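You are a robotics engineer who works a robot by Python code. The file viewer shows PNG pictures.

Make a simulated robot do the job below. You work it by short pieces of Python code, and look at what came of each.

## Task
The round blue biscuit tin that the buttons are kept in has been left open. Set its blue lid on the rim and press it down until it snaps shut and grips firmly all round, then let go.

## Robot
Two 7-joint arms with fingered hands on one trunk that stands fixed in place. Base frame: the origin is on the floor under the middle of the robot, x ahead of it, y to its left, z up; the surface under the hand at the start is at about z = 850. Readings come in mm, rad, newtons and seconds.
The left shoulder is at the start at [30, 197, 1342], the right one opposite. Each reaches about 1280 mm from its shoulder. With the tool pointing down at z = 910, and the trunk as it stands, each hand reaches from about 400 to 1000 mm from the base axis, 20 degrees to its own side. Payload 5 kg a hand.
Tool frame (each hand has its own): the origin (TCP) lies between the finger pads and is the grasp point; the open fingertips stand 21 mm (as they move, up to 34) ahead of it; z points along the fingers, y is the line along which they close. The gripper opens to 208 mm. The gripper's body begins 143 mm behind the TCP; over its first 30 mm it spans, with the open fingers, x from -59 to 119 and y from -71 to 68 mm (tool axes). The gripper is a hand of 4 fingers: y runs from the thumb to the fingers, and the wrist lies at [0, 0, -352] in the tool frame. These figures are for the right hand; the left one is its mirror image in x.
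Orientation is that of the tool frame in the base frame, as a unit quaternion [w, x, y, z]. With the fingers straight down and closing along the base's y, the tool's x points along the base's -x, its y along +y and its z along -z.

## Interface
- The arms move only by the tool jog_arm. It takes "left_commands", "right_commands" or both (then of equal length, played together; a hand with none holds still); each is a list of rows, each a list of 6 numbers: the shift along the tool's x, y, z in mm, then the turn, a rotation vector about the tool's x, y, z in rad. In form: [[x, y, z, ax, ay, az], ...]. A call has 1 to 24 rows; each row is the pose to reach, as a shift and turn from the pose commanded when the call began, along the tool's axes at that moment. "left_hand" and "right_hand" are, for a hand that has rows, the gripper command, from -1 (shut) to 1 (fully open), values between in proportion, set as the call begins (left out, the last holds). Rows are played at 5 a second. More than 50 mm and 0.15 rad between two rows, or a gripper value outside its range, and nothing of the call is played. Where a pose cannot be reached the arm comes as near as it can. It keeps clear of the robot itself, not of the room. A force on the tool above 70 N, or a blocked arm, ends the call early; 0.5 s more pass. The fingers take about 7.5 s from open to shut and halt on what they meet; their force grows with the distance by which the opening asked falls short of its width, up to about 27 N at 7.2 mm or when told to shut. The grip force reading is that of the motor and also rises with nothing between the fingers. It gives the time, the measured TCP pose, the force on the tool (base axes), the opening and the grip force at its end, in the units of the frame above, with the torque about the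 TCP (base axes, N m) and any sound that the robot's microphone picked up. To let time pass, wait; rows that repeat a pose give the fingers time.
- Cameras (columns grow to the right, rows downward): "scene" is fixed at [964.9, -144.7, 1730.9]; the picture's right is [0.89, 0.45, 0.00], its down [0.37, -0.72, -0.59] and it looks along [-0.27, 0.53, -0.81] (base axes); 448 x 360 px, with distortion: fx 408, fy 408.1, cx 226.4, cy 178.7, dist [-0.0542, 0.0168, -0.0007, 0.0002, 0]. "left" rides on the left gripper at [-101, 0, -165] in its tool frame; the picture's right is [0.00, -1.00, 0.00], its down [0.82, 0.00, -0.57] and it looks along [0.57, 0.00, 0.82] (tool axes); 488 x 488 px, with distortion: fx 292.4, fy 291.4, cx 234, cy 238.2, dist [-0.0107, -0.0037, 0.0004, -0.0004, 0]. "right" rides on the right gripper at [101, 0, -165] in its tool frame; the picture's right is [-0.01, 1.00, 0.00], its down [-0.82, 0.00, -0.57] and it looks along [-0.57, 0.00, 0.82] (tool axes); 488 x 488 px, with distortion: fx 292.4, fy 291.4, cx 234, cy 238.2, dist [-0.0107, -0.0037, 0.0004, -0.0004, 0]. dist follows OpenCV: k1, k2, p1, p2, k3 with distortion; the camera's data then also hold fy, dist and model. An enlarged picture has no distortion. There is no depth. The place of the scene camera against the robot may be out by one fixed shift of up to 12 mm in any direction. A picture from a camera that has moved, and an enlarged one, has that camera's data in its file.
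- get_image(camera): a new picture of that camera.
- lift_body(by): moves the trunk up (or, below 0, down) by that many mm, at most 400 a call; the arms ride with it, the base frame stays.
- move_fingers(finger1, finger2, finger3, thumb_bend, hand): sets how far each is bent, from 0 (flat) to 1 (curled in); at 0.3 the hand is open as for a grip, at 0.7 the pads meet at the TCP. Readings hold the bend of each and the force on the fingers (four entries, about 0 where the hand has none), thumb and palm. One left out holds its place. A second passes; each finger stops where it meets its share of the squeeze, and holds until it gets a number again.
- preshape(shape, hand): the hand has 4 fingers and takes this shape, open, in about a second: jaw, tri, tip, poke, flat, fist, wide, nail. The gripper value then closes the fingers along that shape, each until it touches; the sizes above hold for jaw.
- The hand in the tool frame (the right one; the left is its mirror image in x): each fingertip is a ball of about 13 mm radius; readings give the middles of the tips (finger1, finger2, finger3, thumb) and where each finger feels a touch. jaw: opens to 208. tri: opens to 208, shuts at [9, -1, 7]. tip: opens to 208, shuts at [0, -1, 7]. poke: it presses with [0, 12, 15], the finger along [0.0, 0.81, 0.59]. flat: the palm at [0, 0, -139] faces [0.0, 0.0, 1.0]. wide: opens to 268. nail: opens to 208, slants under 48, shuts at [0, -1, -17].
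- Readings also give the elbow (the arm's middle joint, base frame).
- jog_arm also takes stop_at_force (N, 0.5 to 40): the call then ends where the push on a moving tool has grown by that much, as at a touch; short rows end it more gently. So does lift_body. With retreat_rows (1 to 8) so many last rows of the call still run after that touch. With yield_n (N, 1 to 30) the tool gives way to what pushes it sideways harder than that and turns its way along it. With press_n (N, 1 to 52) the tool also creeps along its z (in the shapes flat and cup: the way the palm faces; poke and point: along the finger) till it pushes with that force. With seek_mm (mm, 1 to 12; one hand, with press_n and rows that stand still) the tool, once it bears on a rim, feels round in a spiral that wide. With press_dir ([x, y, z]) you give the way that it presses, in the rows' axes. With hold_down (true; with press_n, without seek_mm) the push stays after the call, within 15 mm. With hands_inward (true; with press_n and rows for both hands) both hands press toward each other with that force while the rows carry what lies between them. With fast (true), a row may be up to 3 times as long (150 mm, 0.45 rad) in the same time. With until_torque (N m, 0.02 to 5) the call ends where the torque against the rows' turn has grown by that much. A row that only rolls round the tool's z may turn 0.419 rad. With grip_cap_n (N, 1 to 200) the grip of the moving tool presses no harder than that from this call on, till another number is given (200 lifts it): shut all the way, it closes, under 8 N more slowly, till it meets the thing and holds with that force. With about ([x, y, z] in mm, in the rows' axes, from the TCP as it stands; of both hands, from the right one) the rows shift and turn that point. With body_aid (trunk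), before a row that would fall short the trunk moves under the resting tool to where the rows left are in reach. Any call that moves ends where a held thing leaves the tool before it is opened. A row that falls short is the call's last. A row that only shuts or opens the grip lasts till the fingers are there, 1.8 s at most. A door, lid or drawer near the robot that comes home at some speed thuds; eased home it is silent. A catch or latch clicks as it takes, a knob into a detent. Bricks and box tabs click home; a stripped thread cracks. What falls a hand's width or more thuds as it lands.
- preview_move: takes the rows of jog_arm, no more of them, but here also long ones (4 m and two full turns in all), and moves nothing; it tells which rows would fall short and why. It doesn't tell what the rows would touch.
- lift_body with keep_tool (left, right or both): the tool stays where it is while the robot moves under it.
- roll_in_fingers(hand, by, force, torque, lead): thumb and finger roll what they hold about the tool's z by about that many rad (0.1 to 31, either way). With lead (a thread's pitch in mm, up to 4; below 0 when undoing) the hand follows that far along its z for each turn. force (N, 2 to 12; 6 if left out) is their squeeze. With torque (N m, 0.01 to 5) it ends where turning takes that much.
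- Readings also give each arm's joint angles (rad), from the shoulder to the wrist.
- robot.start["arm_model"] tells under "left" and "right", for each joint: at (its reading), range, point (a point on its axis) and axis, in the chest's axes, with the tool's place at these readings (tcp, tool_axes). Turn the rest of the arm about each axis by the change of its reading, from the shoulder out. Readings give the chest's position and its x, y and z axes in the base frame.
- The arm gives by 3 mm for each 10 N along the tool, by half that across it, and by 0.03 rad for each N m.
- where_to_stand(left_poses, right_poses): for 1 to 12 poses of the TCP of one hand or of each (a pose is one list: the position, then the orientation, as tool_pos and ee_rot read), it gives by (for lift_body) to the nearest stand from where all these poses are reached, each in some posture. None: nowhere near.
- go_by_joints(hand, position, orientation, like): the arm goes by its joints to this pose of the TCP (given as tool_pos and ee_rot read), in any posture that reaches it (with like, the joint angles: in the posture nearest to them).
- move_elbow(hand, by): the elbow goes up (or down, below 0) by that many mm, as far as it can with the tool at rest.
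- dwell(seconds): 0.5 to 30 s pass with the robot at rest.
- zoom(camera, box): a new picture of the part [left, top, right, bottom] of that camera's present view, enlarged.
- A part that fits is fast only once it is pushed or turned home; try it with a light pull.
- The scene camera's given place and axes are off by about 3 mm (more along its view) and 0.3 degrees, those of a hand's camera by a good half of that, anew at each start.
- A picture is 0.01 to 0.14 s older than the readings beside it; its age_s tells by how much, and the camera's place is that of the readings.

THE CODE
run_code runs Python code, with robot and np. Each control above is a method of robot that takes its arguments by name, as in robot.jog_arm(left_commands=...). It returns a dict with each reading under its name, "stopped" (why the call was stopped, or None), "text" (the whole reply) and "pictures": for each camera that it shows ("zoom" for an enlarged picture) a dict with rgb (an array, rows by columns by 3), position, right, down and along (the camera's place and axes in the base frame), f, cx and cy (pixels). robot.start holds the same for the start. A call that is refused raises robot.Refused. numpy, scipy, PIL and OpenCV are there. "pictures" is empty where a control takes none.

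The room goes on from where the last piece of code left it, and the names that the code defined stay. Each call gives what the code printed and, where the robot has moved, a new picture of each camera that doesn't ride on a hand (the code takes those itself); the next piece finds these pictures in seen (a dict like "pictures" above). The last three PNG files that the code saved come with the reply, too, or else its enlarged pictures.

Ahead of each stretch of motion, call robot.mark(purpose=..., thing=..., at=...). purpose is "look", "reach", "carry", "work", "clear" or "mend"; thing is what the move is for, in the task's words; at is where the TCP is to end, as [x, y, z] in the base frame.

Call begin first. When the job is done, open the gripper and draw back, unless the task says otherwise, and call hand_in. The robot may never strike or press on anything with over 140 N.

Request:
begin()

```text
The code runs in /workdir/runs/start0.
t: 0.0
left_tool_pos: [442.8, 554.5, 1090.1]
left_ee_rot: [0.001, 0.0, 1.0, -0.001]
left_ft_force: [-0.8, 0.5, 0.1]
left_ft_torque: [0.02, 0.03, 0.03]
left_opening: 207.5
left_gripper_force: 0.1
left_shape: jaw
left_bend: [0.3, 0.3, 0.3, 0.3]
left_finger forces: [0.0, 0.0, 0.0, 0.1, 0.0, 0.0]
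left_fingertips: [[-37.8, 116.3, 7.6], [0.4, 117.6, 8.2], [37.6, 116.8, 7.5], [-0.6, -119.7, 6.5]]
left_joint angles: [0.108, 0.223, -0.59, 2.053, -0.232, 0.691, 1.061]
left_elbow: [168.9, 391.7, 1760.3]
right_tool_pos: [751.2, -45.9, 1132.8]
right_ee_rot: [0.0, 0.001, 1.0, -0.001]
right_ft_force: [0.5, -0.6, 0.2]
right_ft_torque: [0.01, -0.01, -0.03]
right_opening: 207.8
right_gripper_force: 0.1
right_shape: jaw
right_bend: [0.3, 0.3, 0.3, 0.3]
right_finger forces: [0.1, 0.0, 0.1, 0.0, 0.0, 0.0]
right_fingertips: [[36.6, 116.2, 8.6], [0.5, 116.7, 9.1], [-36.9, 115.7, 9.0], [-0.3, -119.7, 6.5]]
right_joint angles: [-0.127, 0.771, 0.209, 1.447, -0.545, 1.103, -0.993]
right_elbow: [389.1, -253.0, 1654.2]
trunk travel left (down, up): [-194.0, 296.0]
chest position: [4.9, 2.4, 1340.3]
chest axes: [[1.0, -0.0002, -0.0036], [0.0002, 1.0, -0.0016], [0.0036, 0.0016, 1.0]]
at 0 s; pictures: scene
```

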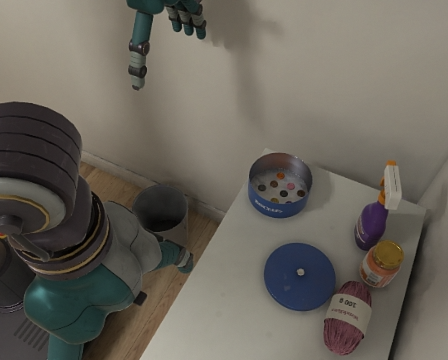

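```python
from PIL import Image
import json
print(robot.start.keys())
P=robot.start['pictures']['scene']
print({k:v for k,v in P.items() if k!='rgb'})
z1=robot.zoom(camera='scene',box=[235,140,325,230]); 
z2=robot.zoom(camera='scene',box=[255,230,345,320])
r=robot.get_image(camera='right'); l=robot.get_image(camera='left')
print(r['text'])
for z in (z1,z2): print({k:v for k,v in z['pictures']['zoom'].items() if k!='rgb'}, z['pictures']['zoom']['rgb'].shape)
Image.fromarray(z1['pictures']['zoom']['rgb']).save('z1.png')
Image.fromarray(z2['pictures']['zoom']['rgb']).save('z2.png')
Image.fromarray(np.hstack([l['pictures']['left']['rgb'],r['pictures']['right']['rgb']])).save('lr.png')
```

```text
dict_keys(['stopped', 'text', 't', 'left_tool_pos', 'left_ee_rot', 'left_ft_force', 'left_ft_torque', 'left_opening', 'left_gripper_force', 'left_shape', 'left_bend', 'left_finger forces', 'left_fingertips', 'left_joint angles', 'left_elbow', 'right_tool_pos', 'right_ee_rot', 'right_ft_force', 'right_ft_torque', 'right_opening', 'right_gripper_force', 'right_shape', 'right_bend', 'right_finger forces', 'right_fingertips', 'right_joint angles', 'right_elbow', 'trunk travel left (down, up)', 'chest position', 'chest axes', 'pictures', 'arm_model'])
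{'position': array([ 964.9, -144.7, 1730.9]), 'right': array([0.8913, 0.4534, 0.    ]), 'down': array([ 0.3663, -0.72  , -0.5894]), 'along': array([-0.2673,  0.5253, -0.8078]), 'f': 408.0, 'cx': 226.4, 'cy': 178.7, 'fy': 408.1, 'dist': array([-0.0542,  0.0168, -0.0007,  0.0002,  0.    ]), 'model': 'radial', 'age_s': 0.078}
taken
{'position': array([ 964.9, -144.7, 1730.9]), 'right': array([0.8913, 0.4534, 0.    ]), 'down': array([ 0.3663, -0.72  , -0.5894]), 'along': array([-0.2673,  0.5253, -0.8078]), 'f': 1619.5, 'cx': 10.5, 'cy': 153.8, 'age_s': 0.078} (358, 448, 3)
{'position': array([ 964.9, -144.7, 1730.9]), 'right': array([0.8913, 0.4534, 0.    ]), 'down': array([ 0.3663, -0.72  , -0.5894]), 'along': array([-0.2673,  0.5253, -0.8078]), 'f': 1597.4, 'cx': -66.7, 'cy': -201.1, 'age_s': 0.078} (358, 448, 3)
at 0 s; pictures: z1.png, z2.png, lr.png
```

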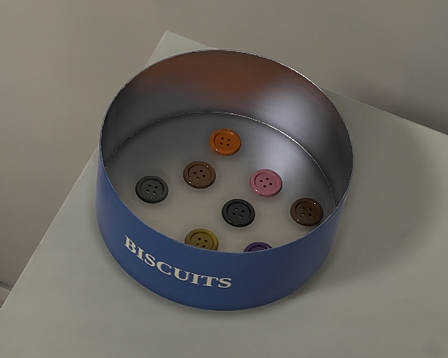

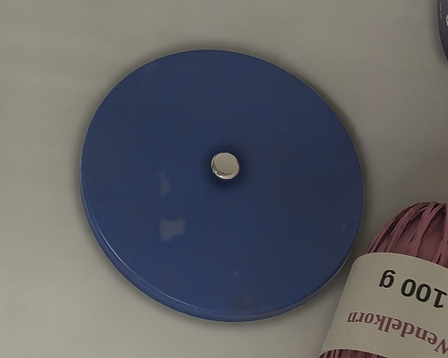

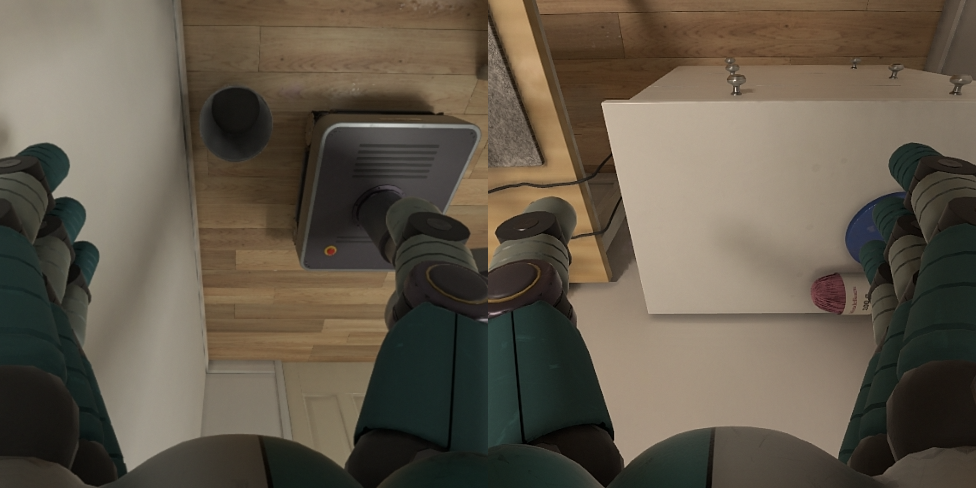

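```python
import cv2
from scipy.spatial.transform import Rotation as Rot
from scipy.optimize import least_squares
def ray(P,u,v):
    if 'dist' in P and P.get('dist') is not None:
        K=np.array([[P['f'],0,P['cx']],[0,P.get('fy',P['f']),P['cy']],[0,0,1]])
        x,y=cv2.undistortPoints(np.array([[[u,v]]],float),K,np.array(P['dist'],float))[0,0]
    else:
        x,y=(u-P['cx'])/P['f'],(v-P['cy'])/P['f']
    d=x*np.array(P['right'])+y*np.array(P['down'])+np.array(P['along'])
    return np.array(P['position'],float),d/np.linalg.norm(d)
def onz(P,u,v,z):
    o,d=ray(P,u,v); return o+d*(z-o[2])/d[2]
def proj(P,X):
    X=np.atleast_2d(X)-np.array(P['position'])
    c=np.stack([X@np.array(P['right']),X@np.array(P['down']),X@np.array(P['along'])],1)
    if 'dist' in P and P.get('dist') is not None:
        K=np.array([[P['f'],0,P['cx']],[0,P.get('fy',P['f']),P['cy']],[0,0,1]])
        return cv2.projectPoints(c,np.zeros(3),np.zeros(3),K,np.array(P['dist'],float))[0][:,0]
    return np.stack([P['cx']+P['f']*c[:,0]/c[:,2],P['cy']+P['f']*c[:,1]/c[:,2]],1)
def big(rgb,name,k=2):
    Image.fromarray(rgb).resize((rgb.shape[1]*k,rgb.shape[0]*k),Image.BICUBIC).save(name)
S0=robot.start['pictures']['scene']
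Z1=robot.zoom(camera='scene',box=[240,146,322,224])['pictures']['zoom']
Z2=robot.zoom(camera='scene',box=[258,238,342,316])['pictures']['zoom']
Z3=robot.zoom(camera='scene',box=[285,258,317,286])['pictures']['zoom']
for Z in (Z1,Z2,Z3): print(Z['f'],Z['cx'],Z['cy'],Z['rgb'].shape)
big(Z1['rgb'],'a.png');big(Z2['rgb'],'b.png');big(Z3['rgb'],'c.png')
R0=r['pictures']['right']
print({k:v for k,v in R0.items() if k!='rgb'})
for n,(u,v) in dict(corner=(265,149),c2=(426,209),e=(141,359),lid=(300,277),tin=(280,196)).items(): print(n,onz(S0,u,v,850))
for n,(u,v) in dict(c=(114,102),c2=(160,313),lidedge=(358,240)).items(): print(n,onz(R0,u,v,850))
```

```text
1869.9 -27.1 150.1 (358, 448, 3)
1840.5 -111.0 -267.9 (358, 448, 3)
5128.6 -718.7 -999.9 (358, 448, 3)
{'position': array([ 650.9,  -43.5, 1297.2]), 'right': array([ 0.0036,  1.    , -0.0014]), 'down': array([ 0.8203, -0.0023,  0.572 ]), 'along': array([ 0.572 , -0.0032, -0.8202]), 'f': 292.4, 'cx': 234.0, 'cy': 238.2, 'fy': 291.4, 'dist': array([-0.0107, -0.0037,  0.0004, -0.0004,  0.    ]), 'model': 'radial', 'age_s': 0.105}
corner [723.51247931 570.08344185 850.        ]
c2 [1173.48824071  574.33700607  850.        ]
e [724.6181303 -56.9921744 850.       ]
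lid [949.1409151  256.70788528 850.        ]
tin [822.59202684 441.66569406 850.        ]
c [ 726.97111801 -213.74868402  850.        ]
c2 [1170.49864133 -214.35480122  850.        ]
lidedge [967.46589628 187.37948493 850.        ]
at 0 s; pictures: a.png, b.png, c.png
```

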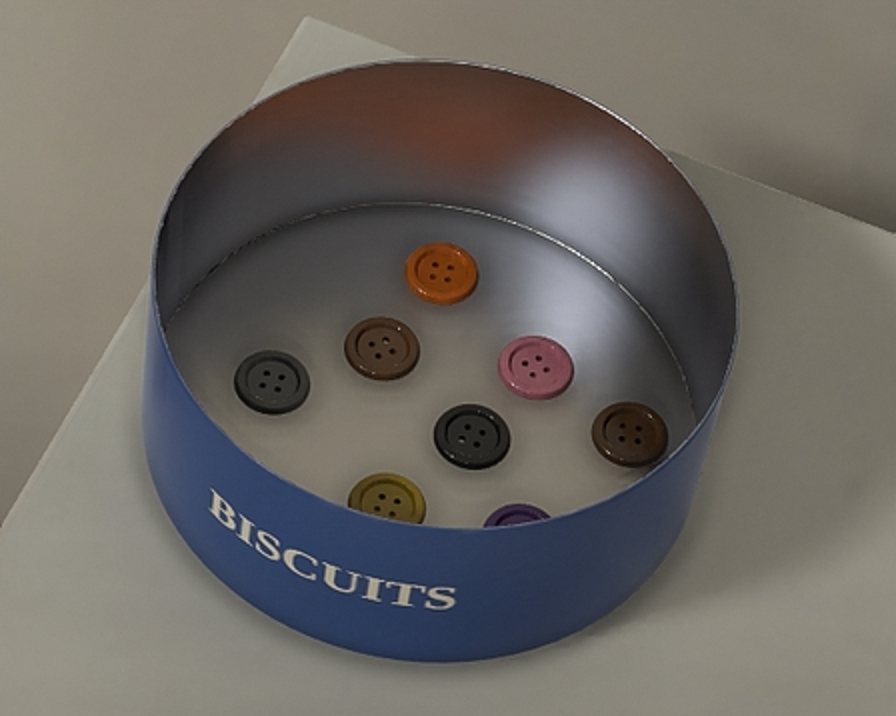

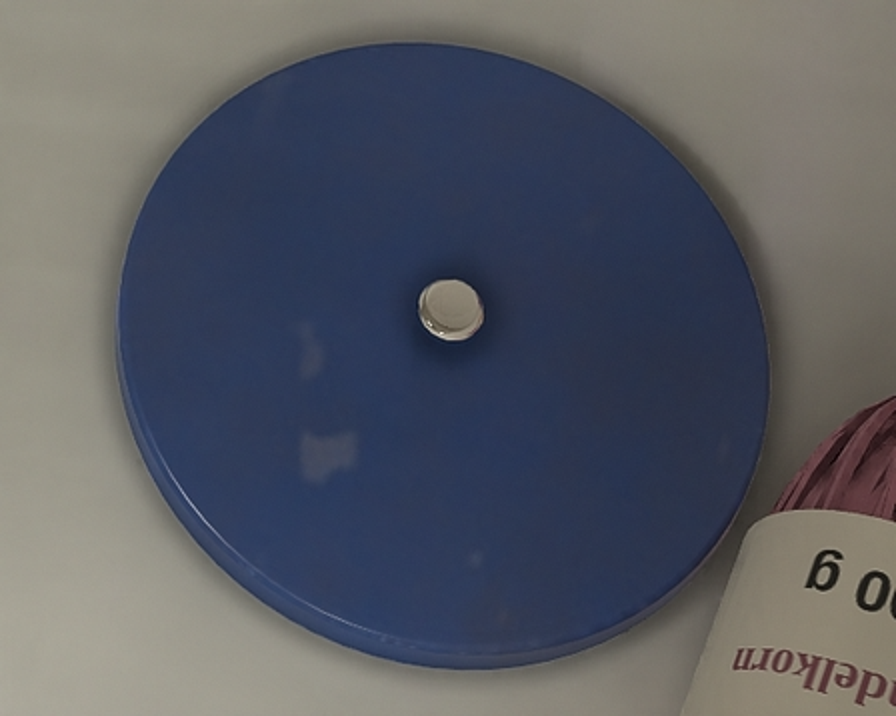

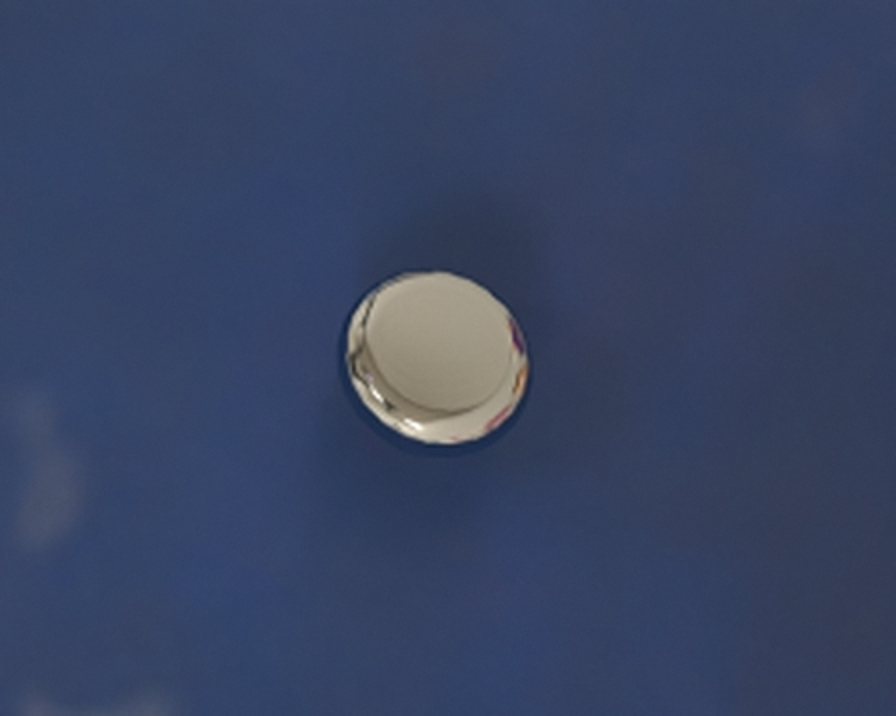

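```python
def fitcircle(P,pts,z):
    X=np.array([onz(P,u,v,z)[:2] for u,v in pts])
    f=lambda p:np.hypot(X[:,0]-p[0],X[:,1]-p[1])-p[2]
    s=least_squares(f,[*X.mean(0),80]); return s.x.round(1),np.abs(s.fun).max().round(2)
h=lambda L:[((u+.5)/2-.5,(v+.5)/2-.5) for u,v in L]
rim=h([(152,270),(170,200),(250,108),(330,71),(440,59),(560,82),(660,148),(720,230),(739,310),(720,400),(660,470),(580,513),(480,529),(380,518),(280,474),(200,400),(165,335)])
bot=h([(146,450),(180,530),(250,603),(330,645),(440,662),(540,645),(620,603),(680,530)])
inb=h([(170,320),(230,255),(310,214),(400,203),(500,218),(600,270),(665,340),(692,410)])
for z in (910,920,930,940): print('rim',z,fitcircle(Z1,rim,z))
print('bot',fitcircle(Z1,bot,850),fitcircle(Z1,inb,852),fitcircle(Z1,bot+inb,851))
lidtop=h([(119,320),(140,210),(200,125),(290,64),(410,43),(540,68),(650,135),(730,230),(769,360),(750,480),(690,570),(600,628),(480,648),(380,638),(280,592),(200,520),(140,420)])
lidbot=h([(150,480),(200,553),(280,620),(380,660),(470,670),(560,656),(640,617)])
for z in (855,860,865,870): print('lid',z,fitcircle(Z2,lidtop,z))
print(fitcircle(Z2,lidbot,850))
kt=h([(365,330),(385,290),(430,272),(480,288),(510,330),(508,375),(480,403),(445,411),(400,397),(372,365)])
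km=h([(346,350),(360,298),(529,365),(515,410),(480,437),(440,444),(395,428),(360,395)])
for z in (875,880,885,890,895): print('knob',z,fitcircle(Z3,kt,z),fitcircle(Z3,km,z))
ZR=robot.zoom(camera='right',box=[320,170,450,320])['pictures']['zoom']; big(ZR['rgb'],'a.png')
ZS=robot.zoom(camera='scene',box=[220,140,448,360])['pictures']['zoom']; big(ZS['rgb'],'b.png')
print(robot.start['arm_model'])
```

```text
rim 910 (array([812.1, 456.3,  79.5]), np.float64(0.76))
rim 920 (array([813.9, 449. ,  78.6]), np.float64(0.75))
rim 930 (array([815.8, 441.7,  77.6]), np.float64(0.74))
rim 940 (array([817.6, 434.3,  76.6]), np.float64(0.73))
bot (array([813.1, 450.6,  78.6]), np.float64(0.48)) (array([813. , 450.4,  78. ]), np.float64(0.48)) (array([813.1, 450.3,  78.7]), np.float64(0.64))
lid 855 (array([946.1, 260.3,  80.8]), np.float64(0.91))
lid 860 (array([946.2, 258. ,  80.3]), np.float64(0.91))
lid 865 (array([946.4, 255.6,  79.9]), np.float64(0.9))
lid 870 (array([946.5, 253.3,  79.4]), np.float64(0.9))
(array([945.4, 255. ,  79.4]), np.float64(0.34))
knob 875 (array([946.1, 258.5,   6.5]), np.float64(0.06)) (array([946.4, 257.2,   8.1]), np.float64(0.14))
knob 880 (array([946.2, 256.2,   6.5]), np.float64(0.06)) (array([946.5, 254.8,   8.1]), np.float64(0.14))
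knob 885 (array([946.3, 253.8,   6.5]), np.float64(0.06)) (array([946.6, 252.5,   8. ]), np.float64(0.14))
knob 890 (array([946.4, 251.4,   6.4]), np.float64(0.06)) (array([946.7, 250.2,   8. ]), np.float64(0.14))
knob 895 (array([946.5, 249.1,   6.4]), np.float64(0.06)) (array([946.8, 247.8,   8. ]), np.float64(0.14))
{'left': {'at': [0.10821, 0.22393, -0.58922, 2.05286, -0.23126, 0.69098, 1.06116], 'range': [[-2.25147, 2.25147], [-1.46608, 2.05949], [-2.56563, 2.56563], [0.03491, 2.56563], [-2.86234, 2.86234], [-2.00713, 2.00713], [-3.00197, 3.00197]], 'point': [[25.7, 134.0, -165.2], [25.1, 194.8, 2.1], [56.3, 245.8, 132.6], [161.3, 388.0, 420.2], [263.9, 456.5, 338.9], [432.5, 550.3, 108.8], [432.9, 550.5, 38.8]], 'axis': [[-0.0034, 0.3414, 0.9399], [-0.1068, 0.9344, -0.3398], [-0.2174, -0.3555, -0.9091], [-0.6279, 0.764, -0.1485], [-0.5614, -0.3124, 0.7663], [-0.4876, 0.8731, -0.0013], [-0.0065, -0.0021, 1.0]], 'slides': [False, False, False, False, False, False, False], 'tcp': [434.7, 551.1, -243.4], 'tool_axes': [[-1.0, 0.0002, -0.0065], [0.0002, 1.0, 0.0021], [0.0065, 0.0021, -1.0]]}, 'right': {'at': [-0.12723, 0.77196, 0.20961, 1.44775, -0.54524, 1.10252, -0.99274], 'range': [[-2.25147, 2.25147], [-1.46608, 2.05949], [-2.56563, 2.56563], [0.03491, 2.56563], [-2.86234, 2.86234], [-2.00713, 2.00713], [-3.00197, 3.00197]], 'point': [[25.7, -137.7, -165.6], [25.1, -199.0, 1.5], [124.0, -222.4, 102.8], [383.8, -255.2, 316.0], [515.7, -195.9, 286.1], [741.0, -49.2, 152.3], [741.5, -49.1, 82.3]], 'axis': [[0.0034, 0.3444, -0.9388], [-0.1282, 0.9312, 0.3411], [0.6893, -0.1636, 0.7058], [-0.2738, 0.8431, 0.4629], [0.7503, 0.4883, -0.4456], [-0.5462, 0.8377, -0.0017], [0.0064, 0.0021, -1.0]], 'slides': [False, False, False, False, False, False, False], 'tcp': [743.3, -48.5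, -199.9], 'tool_axes': [[-1.0, 0.0002, -0.0064], [0.0002, 1.0, 0.0021], [0.0064, 0.0021, -1.0]]}}
at 0 s; pictures: a.png, b.png
```

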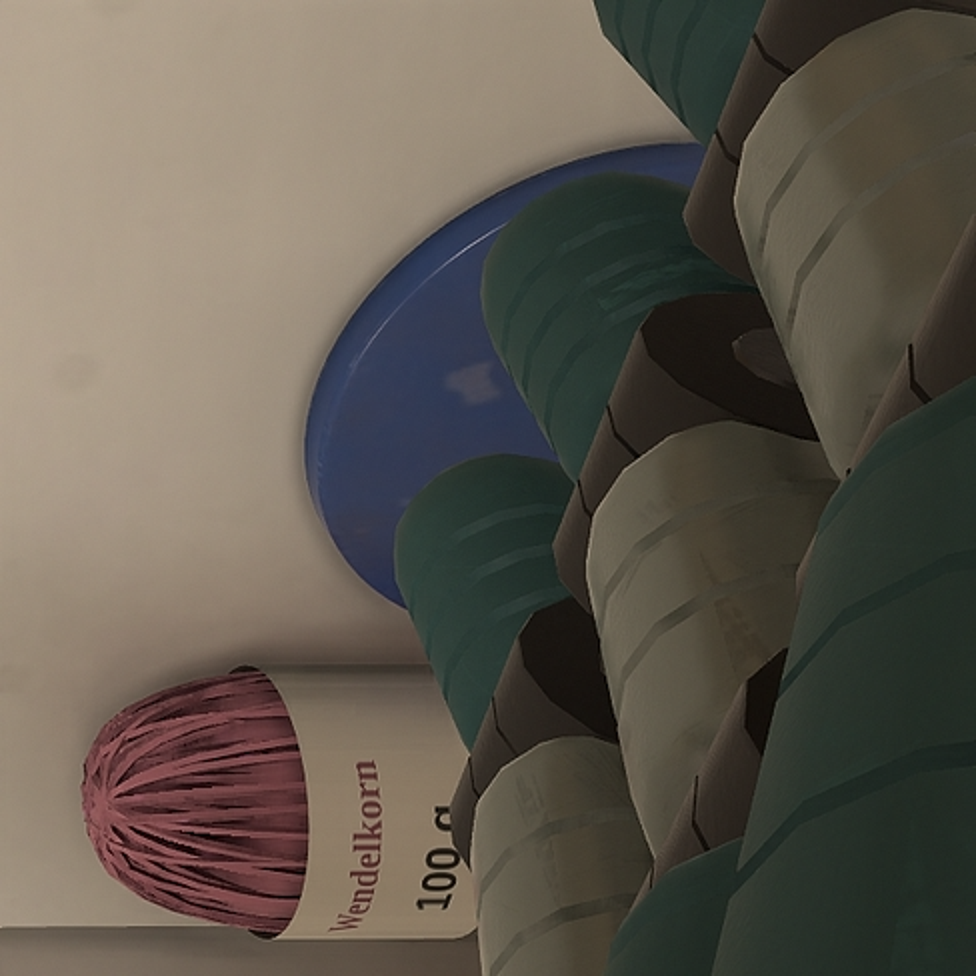

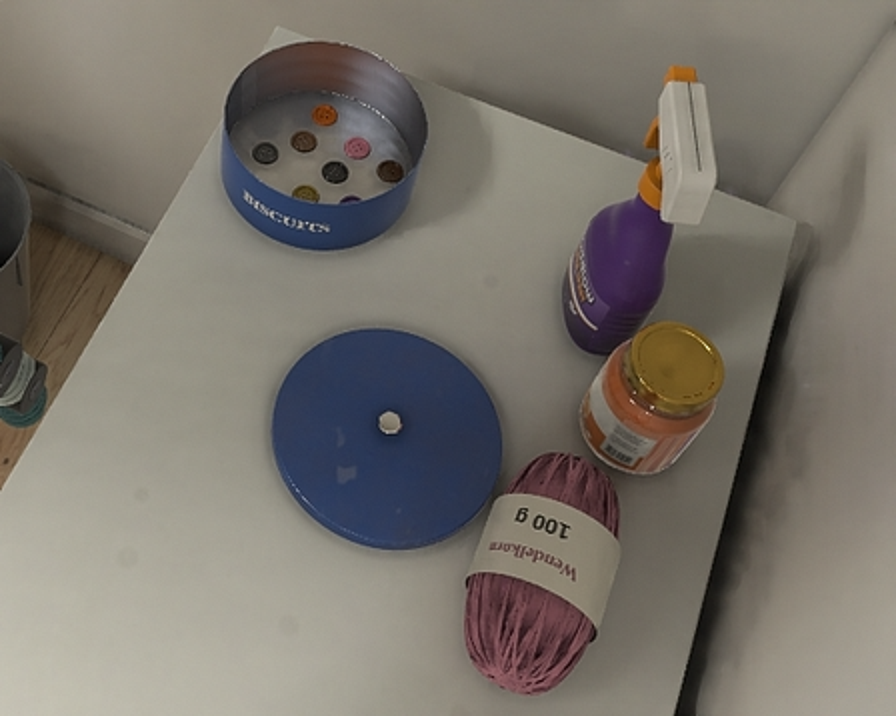

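```python
L0=l['pictures']['left']
print('wall',[onz(L0,u,v,0).round() for u,v in [(183,20),(196,200),(207,350)]])
print('spray base',onz(ZS,603/2,320/2,850).round())
for z in (1030,1050,1070,1090): print(z,'neck',onz(ZS,660/2,185/2,z).round(),'head',onz(ZS,690/2,195/2,z).round(),onz(ZS,683/2,68/2,z).round())
print('jar',onz(ZS,632/2,425/2,850).round(),[onz(ZS,677/2,363/2,z).round() for z in (930,950,970)])
print('wool',onz(ZS,545/2,570/2,885).round())
def Rq(q): return Rot.from_quat([q[1],q[2],q[3],q[0]])
def qR(R): q=R.as_quat(); return [q[3],q[0],q[1],q[2]]
st=robot.start
p0=np.array(st['left_tool_pos']);Rl0=Rq(st['left_ee_rot'])
Rdown=Rq([0,0,1,0])
def row(p0,R0,p,R): return [*R0.inv().apply(np.array(p)-p0),*(R0.inv()*R).as_rotvec()]
rows=[row(p0,Rl0,p,Rdown) for p in ([800,340,1030],[946,255,960],[946,255,885],[946,255,965],[813,450,975],[813,450,935])]
print(robot.preview_move(left_commands=rows)['text'])
print(robot.where_to_stand(left_poses=[[946,255,885,0,0,1,0],[946,255,960,0,0,1,0],[813,450,935,0,0,1,0]])['text'])
for x in (955,965,975,990):
    print(x,robot.preview_move(left_commands=[row(p0,Rl0,[x,255,880],Rdown)])['text'])
```

```text
wall [array([590., 730.,   0.]), array([-108.,  734.,    0.]), array([-1311.,   740.,     0.])]
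spray base [1060.  420.  850.]
1030 neck [1047.  417. 1030.] head [1066.  418. 1030.] [1037.  520. 1030.]
1050 neck [1045.  401. 1050.] head [1063.  402. 1050.] [1035.  501. 1050.]
1070 neck [1042.  385. 1070.] head [1060.  386. 1070.] [1033.  482. 1070.]
1090 neck [1040.  369. 1090.] head [1058.  370. 1090.] [1031.  463. 1090.]
jar [1102.  346.  850.] [array([1105.,  359.,  930.]), array([1101.,  347.,  950.]), array([1098.,  334.,  970.])]
wool [1072.  203.  885.]
every row is in reach
left fingertips at the last pose, as now bent (base frame): [[849.0, 566.0, 929.0], [812.0, 566.0, 929.0], [775.0, 566.0, 929.0], [811.0, 329.0, 930.0]]
by: None
955 left hand would fall short: row 1 (row 1: the arm is stretched; short by 9.0 mm and 0.0 rad; the last pose is in reach with the trunk moved by -100.0 mm; with body_aid the robot looks for a place from which the rows are in reach)
left fingertips at the last pose, as now bent (base frame): [[990.0, 371.0, 873.0], [953.0, 371.0, 873.0], [916.0, 371.0, 873.0], [953.0, 134.0, 874.0]]
965 left hand would fall short: row 1 (row 1: the arm is stretched; short by 19.0 mm and 0.0 rad; no clear posture reaches the last pose from here; it does with the tool turned by [0.0, -0.262, 0.0] rad about the base axes; with body_aid the robot looks for a place from which the rows are in reach)
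left fingertips at the last pose, as now bent (base frame): [[1000.0, 371.0, 873.0], [963.0, 371.0, 873.0], [926.0, 371.0, 873.0], [963.0, 134.0, 874.0]]
975 left hand would fall short: row 1 (row 1: the arm is stretched; short by 33.0 mm and 0.0 rad; no clear posture reaches the last pose from here; it does with the tool turned by [0.367, -0.367, 0.0] rad about the base axes; with body_aid the robot looks for a place from which the rows are in reach)
left fingertips at the last pose, as now bent (base frame): [[1010.0, 371.0, 873.0], [973.0, 371.0, 873.0], [936.0, 371.0, 873.0], [973.0, 134.0, 874.0]]
990 left hand would fall short: row 1 (row 1: the arm is stretched; short by 51.0 mm and 0.0 rad; no clear posture reaches the last pose from here; it does with the tool turned by [0.367, -0.367, 0.0] rad about the base axes; with body_aid the robot looks for a place from which the rows are in reach)
left fingertips at the last pose, as now bent (base frame): [[1025.0, 371.0, 873.0], [988.0, 371.0, 873.0], [951.0, 371.0, 873.0], [988.0, 134.0, 874.0]]
at 0 s; pictures: scene
```

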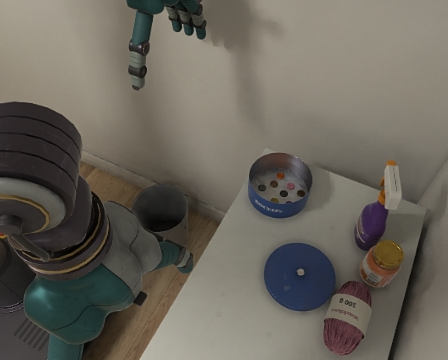

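```python
last=robot.start
def pose(d=None):
    d=d or last
    return np.array(d['left_tool_pos'],float),Rq(d['left_ee_rot'])
def show(d):
    for k in ('stopped','t','left_tool_pos','left_ee_rot','left_ft_force','left_ft_torque','left_opening','left_gripper_force','left_bend','left_finger forces','left_fingertips','left_joint angles','chest position'): print(k,d.get(k))
def tips(d=None):
    d=d or last
    p,R=pose(d); return p+R.apply(np.array(d['left_fingertips']))
def line(p0,R0,p1,R1,n,ease=True):
    dp=R0.inv().apply(np.array(p1)-p0); rv=(R0.inv()*R1).as_rotvec()
    s=np.arange(1,n+1)/n
    if ease: s=0.5*s+0.5*(3*s**2-2*s**3)
    return [[*map(float,dp*a),*map(float,rv*a)] for a in s]
Rg=Rot.from_rotvec([0,0,-0.08])*Rot.from_rotvec([0,-0.13,0])*Rdown
print(Rg.as_matrix().round(3))
print(robot.preview_move(left_commands=[row(p0,Rl0,p,Rg) for p in ([946,255,950],[955,255,880],[946,255,975],[813,450,975],[813,450,930])])['text'])
robot.mark(purpose='reach',thing='blue lid',at=[946,255,890])
pa=p0+0.2*(np.array([946,255,1020])-p0)
Ra=Rl0*Rot.from_rotvec(0.2*(Rl0.inv()*Rg).as_rotvec())
last=robot.jog_arm(left_commands=line(p0,Rl0,pa,Ra,4))
last=robot.preshape(shape='tip',hand='left')
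print(last['text'])
```

```text
[[-0.988  0.08   0.129]
 [ 0.079  0.997 -0.01 ]
 [-0.13  -0.    -0.992]]
every row is in reach
left fingertips at the last pose, as now bent (base frame): [[858.0, 563.0, 928.0], [822.0, 566.0, 924.0], [785.0, 568.0, 919.0], [803.0, 329.0, 925.0]]
t: 3.0
left_tool_pos: [542.3, 494.2, 1076.9]
left_ee_rot: [0.01, 0.007, 1.0, -0.001]
left_ft_force: [-0.2, 0.6, -0.4]
left_ft_torque: [-0.01, 0.02, -0.01]
left_opening: 207.6
left_gripper_force: 0.1
left_shape: tip
left_bend: [0.01, 0.3, 0.01, 0.23]
left_finger forces: [0.1, 0.1, 0.0, 0.1, 0.1, 0.1]
left_fingertips: [[-37.4, 162.3, -17.7], [0.4, 117.6, 8.2], [36.6, 161.9, -17.3], [-0.6, -119.7, 6.5]]
left_joint angles: [0.019, 0.361, -0.529, 1.953, -0.18, 0.684, 1.178]
left_elbow: [233.2, 368.8, 1742.1]
right_tool_pos: [751.5, -45.7, 1132.8]
right_ee_rot: [0.0, 0.001, 1.0, -0.001]
right_ft_force: [-0.2, 0.9, 1.0]
right_ft_torque: [0.01, -0.03, 0.0]
right_opening: 207.8
right_gripper_force: 0.0
right_shape: jaw
right_bend: [0.3, 0.3, 0.3, 0.3]
right_finger forces: [0.1, 0.1, 0.1, 0.0, 0.0, 0.0]
right_fingertips: [[36.6, 116.2, 8.6], [0.5, 116.7, 9.1], [-36.9, 115.7, 9.0], [-0.3, -119.7, 6.5]]
right_joint angles: [-0.129, 0.771, 0.209, 1.447, -0.546, 1.105, -0.991]
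right_elbow: [387.7, -255.2, 1650.3]
trunk travel left (down, up): [-194.0, 296.0]
chest position: [5.1, 0.9, 1341.3]
chest axes: [[1.0, 0.0, -0.004], [0.0, 1.0, -0.0013], [0.004, 0.0013, 1.0]]
at 3 s; pictures: scene
```

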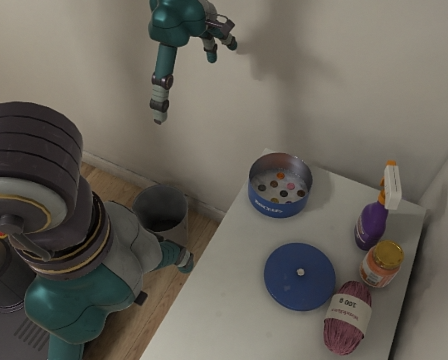

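```python
pb=np.array([943,255,940.])
last=robot.jog_arm(left_commands=line(pa,Ra,pb,Rg,24),left_hand=-0.71)
show(last)
A=robot.get_image(camera='left')['pictures']['left']; big(A['rgb'],'a.png')
print(tips())
```

```text
stopped None
t 8.7
left_tool_pos [940.5, 253.2, 940.5]
left_ee_rot [0.062, 0.04, 0.997, -0.002]
left_ft_force [-0.9, 1.3, -0.3]
left_ft_torque [-0.01, -0.05, 0.0]
left_opening 29.1
left_gripper_force 0.0
left_bend [0.0, 0.64, 0.0, 0.64]
left_finger forces [0.0, 0.0, 0.1, 0.1, 0.0, 0.0]
left_fingertips [[-36.8, 164.0, -19.8], [-0.5, 27.0, 8.9], [36.4, 164.0, -20.0], [0.1, -30.3, 5.3]]
left_joint angles [-0.07, 1.185, -0.367, 0.913, 0.007, 0.913, 1.417]
chest position [6.5, 0.6, 1340.9]
[[987.58155008 413.92323752 964.86490434]
 [944.25540488 279.99387888 931.7567175 ]
 [915.15427767 419.74846862 955.99715976]
 [938.63026583 222.95776056 935.19895783]]
at 9 s; pictures: scene, a.png
```

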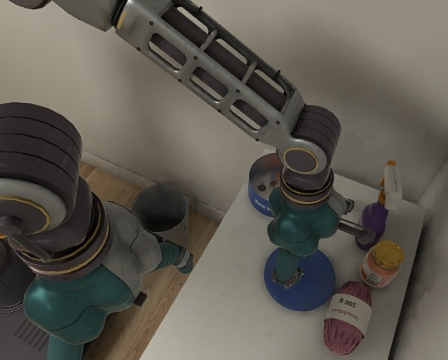

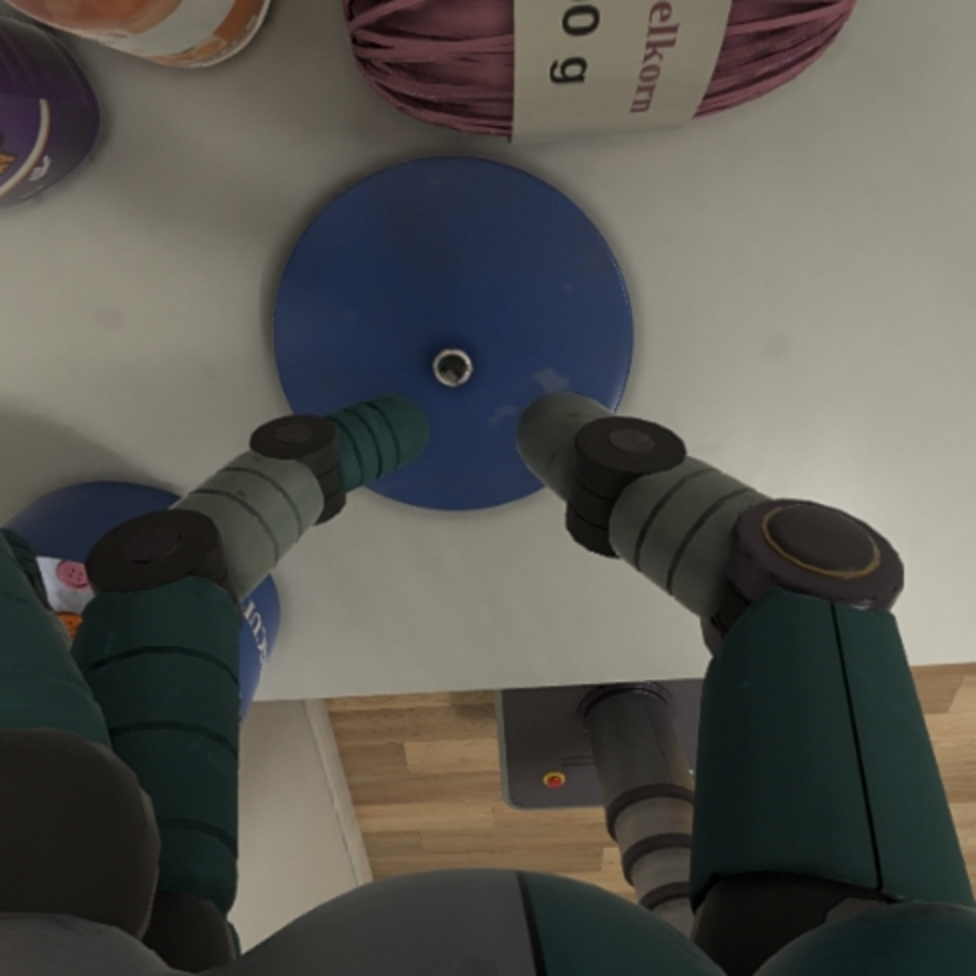

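```python
ZK=robot.zoom(camera='left',box=[196,160,296,260])['pictures']['zoom']; big(ZK['rgb'],'a.png')
ZL=robot.zoom(camera='left',box=[126,68,326,268])['pictures']['zoom']; big(ZL['rgb'],'b.png')
ZT=robot.zoom(camera='left',box=[0,225,160,385])['pictures']['zoom']; big(ZT['rgb'],'c.png')
print({k:v for k,v in ZK.items() if k!='rgb'})
print(proj(ZK,tips())*2)
```

```text
{'position': array([1020.5,  246.8, 1116.6]), 'right': array([-0.0766, -0.997 , -0.0012]), 'down': array([-0.8822,  0.0671,  0.466 ]), 'along': array([-0.4645,  0.0367, -0.8847]), 'f': 1420.1, 'cx': 185.3, 'cy': 381.6, 'age_s': 0.105}
[[-2620.20274628   207.54677825]
 [  -12.96771928   526.99501106]
 [-1991.85946216  1190.59811668]
 [  805.45024458   563.34424882]]
at 9 s; pictures: a.png, b.png, c.png
```

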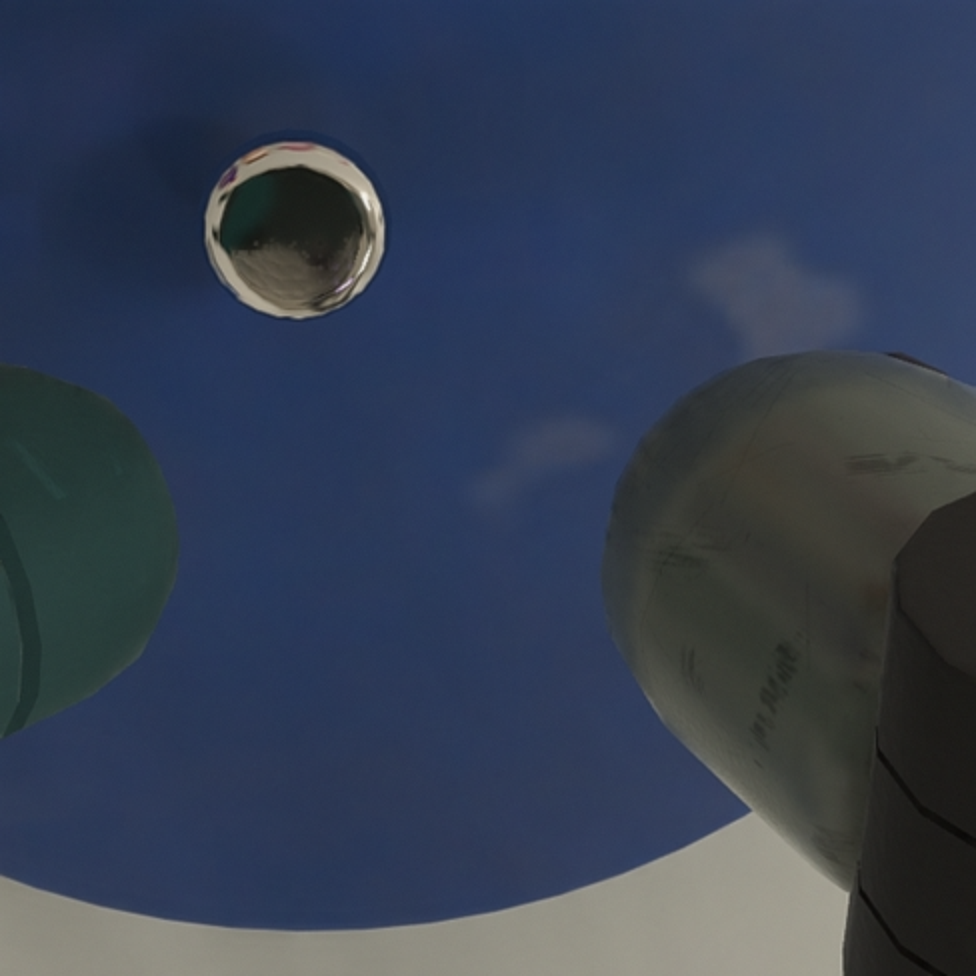

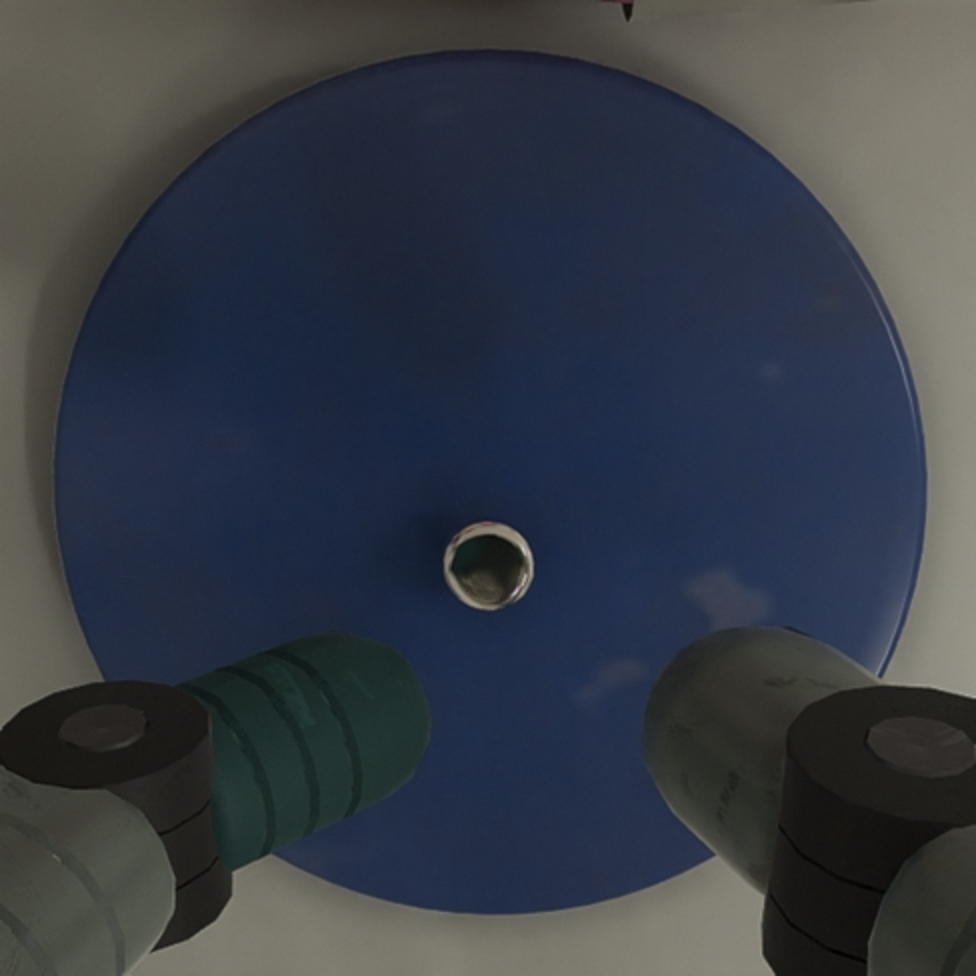

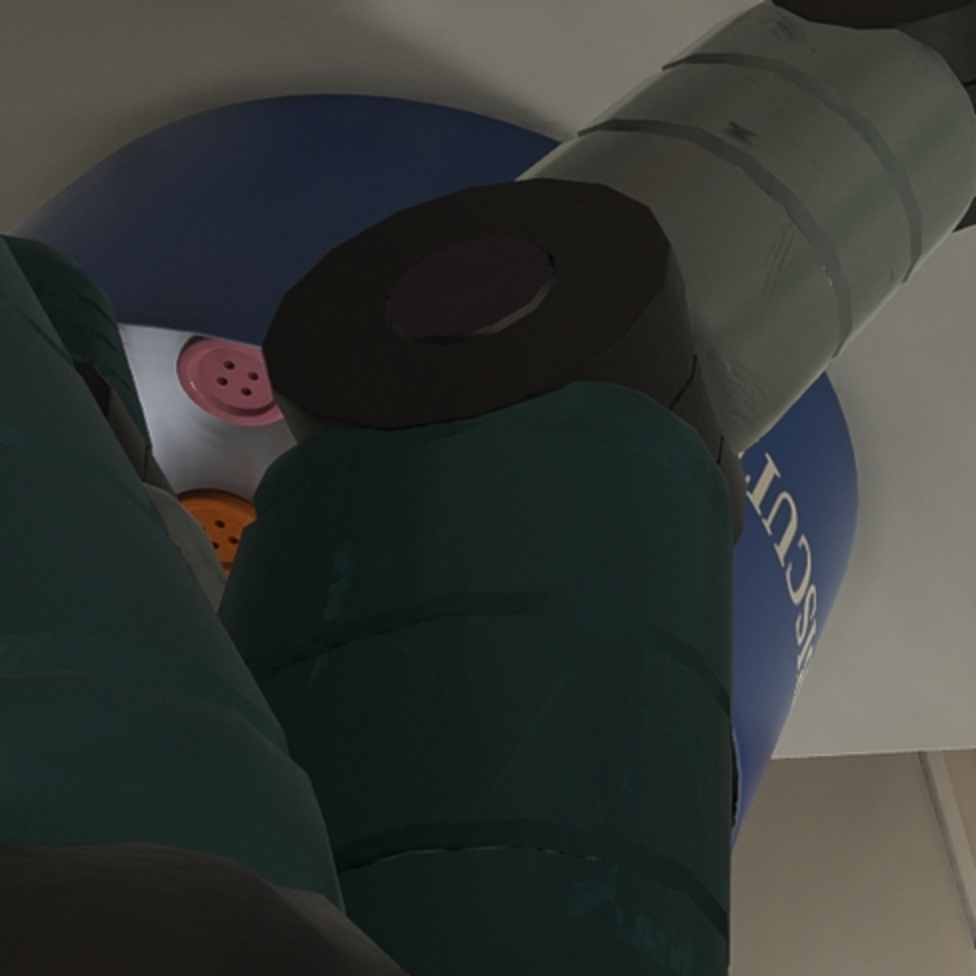

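```python
km2=h([(205,230),(217,184),(250,152),(295,141),(340,154),(373,187),(385,230),(372,277),(340,308),(297,320),(252,309),(218,276)])
kt2=h([(220,235),(240,186),(298,166),(348,187),(368,235),(350,290),(298,312),(243,288)])
for z in (875,880,885): print('knob',z,fitcircle(ZK,km2,z),fitcircle(ZK,kt2,z))
lt2=h([(55,480),(72,340),(150,207),(270,105),(400,57),(490,49),(600,64),(720,117),(830,214),(900,335),(927,480),(915,590),(885,675),(700,862),(600,902),(500,914),(400,905),(290,866),(100,672),(68,585)])
for z in (860,865,870): print('lid',z,fitcircle(ZL,lt2,z))
tb2=h([(60,192),(130,143),(220,107),(320,94),(420,101),(500,121),(555,141),(830,380),(850,435),(858,500)])
for z in (845,850,855): print('tin',z,fitcircle(ZT,tb2,z))
def tri(obs):
    M=np.zeros((3,3));b=np.zeros(3)
    for P,u,v in obs:
        o,d=ray(P,u,v);N=np.eye(3)-np.outer(d,d);M+=N;b+=N@o
    X=np.linalg.solve(M,b)
    return X.round(1),[np.linalg.norm(np.cross(X-ray(P,u,v)[0],ray(P,u,v)[1])).round(1) for P,u,v in obs]
H=lambda P,u,v:(P,*h([(u,v)])[0])
print('knob',tri([H(ZK,294,239),H(Z3,438,341)]))
print('pink',tri([H(ZT,238,379),H(Z1,536,366)]),onz(*H(ZT,238,379),854),onz(*H(Z1,536,366),854))
print('orange',tri([H(ZT,219,536),H(Z1,441,272)]),onz(*H(ZT,219,536),854),onz(*H(Z1,441,272),854))
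print('spot',tri([H(ZL,770,371),H(Z2,475,558)]),onz(*H(ZL,770,371),865),onz(*H(Z2,475,558),865))
for z in (914,918,922): print(z,[onz(*H(ZT,u,v),z).round(1) for u,v in [(125,324),(200,332),(260,346)]])
```

```text
knob 875 (array([946.6, 259.5,   8. ]), np.float64(0.12)) (array([946. , 259.5,   6.6]), np.float64(0.15))
knob 880 (array([948.1, 259.2,   7.8]), np.float64(0.11)) (array([947.5, 259.3,   6.4]), np.float64(0.15))
knob 885 (array([949.7, 258.9,   7.6]), np.float64(0.11)) (array([949. , 259. ,   6.3]), np.float64(0.14))
lid 860 (array([946.4, 259.5,  80.2]), np.float64(0.51))
lid 865 (array([947.9, 259.3,  78.6]), np.float64(0.5))
lid 870 (array([949.3, 259. ,  77. ]), np.float64(0.49))
tin 845 (array([809.6, 456.2,  80.8]), np.float64(0.48))
tin 850 (array([813.5, 452.4,  79.3]), np.float64(0.47))
tin 855 (array([817.4, 448.5,  77.8]), np.float64(0.46))
knob (array([945.7, 259.5, 873.3]), [np.float64(0.3), np.float64(0.3)])
pink (array([835.6, 483.2, 852. ]), [np.float64(0.2), np.float64(0.2)]) [837.01766808 481.73582682 854.        ] [835.88584144 481.51814001 854.        ]
orange (array([798.4, 502.1, 851.9]), [np.float64(0.2), np.float64(0.2)]) [800.10091399 500.36292381 854.        ] [798.73932983 500.25011221 854.        ]
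spot (array([973.6, 207.8, 859.1]), [np.float64(0.3), np.float64(0.3)]) [974.33238732 208.80284463 865.        ] [973.8356531  205.27047205 865.        ]
914 [array([889.5, 440.2, 914. ]), array([887.4, 430.2, 914. ]), array([884.4, 422.7, 914. ])]
918 [array([892.1, 436.4, 918. ]), array([890. , 426.6, 918. ]), array([887. , 419.2, 918. ])]
922 [array([894.7, 432.6, 922. ]), array([892.6, 423. , 922. ]), array([889.7, 415.7, 922. ])]
at 9 s; pictures: none, as the robot has not moved
```

```python
Rg2=Rg*Rot.from_rotvec([-0.04,0,0])
gc=np.array([0,-1.2,7.])
knob=np.array([946.4,259.4,873.5])
pc=knob+[0,0,7]-Rg2.apply(gc)
robot.mark(purpose='reach',thing='blue lid',at=[float(v) for v in (pc-[0,0,7]).round()])
p,R=pose()
last=robot.jog_arm(left_commands=line(p,R,pc,Rg2,7))
show(last); print(pc); print(tips())
ZK2=robot.zoom(camera='left',box=[176,150,296,270])['pictures']['zoom']; big(ZK2['rgb'],'a.png')
A=robot.get_image(camera='left')['pictures']['left']; big(A['rgb'],'b.png')
print(proj(ZK2,tips())*2)
```

```text
stopped None
t 10.6
left_tool_pos [947.5, 259.5, 890.3]
left_ee_rot [0.067, 0.038, 0.997, 0.015]
left_ft_force [0.1, -0.6, 5.3]
left_ft_torque [-0.17, 0.05, -0.06]
left_opening 29.2
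left_gripper_force 0.1
left_bend [0.0, 0.64, 0.0, 0.64]
left_finger forces [0.1, 0.0, 0.0, 0.0, 5.1, 0.1]
left_fingertips [[-36.8, 164.0, -19.8], [-0.5, 27.0, 8.9], [36.4, 164.0, -20.0], [-0.5, -30.3, 4.8]]
left_joint angles [-0.056, 1.264, -0.384, 0.874, 0.0, 0.862, 1.435]
chest position [6.0, 0.4, 1341.0]
[945.56343668 260.38913202 887.48296353]
[[993.29098531 419.59944539 920.5263668 ]
 [951.18427743 286.59184786 882.49500933]
 [920.93248837 425.28717434 911.03017486]
 [946.40608698 229.38134652 884.55108127]]
[[-2035.25910732   210.42619868]
 [  157.12699031   491.96190213]
 [-1507.76048241  1046.70472299]
 [  844.69769279   519.78067371]]
at 11 s; pictures: scene, a.png, b.png
```

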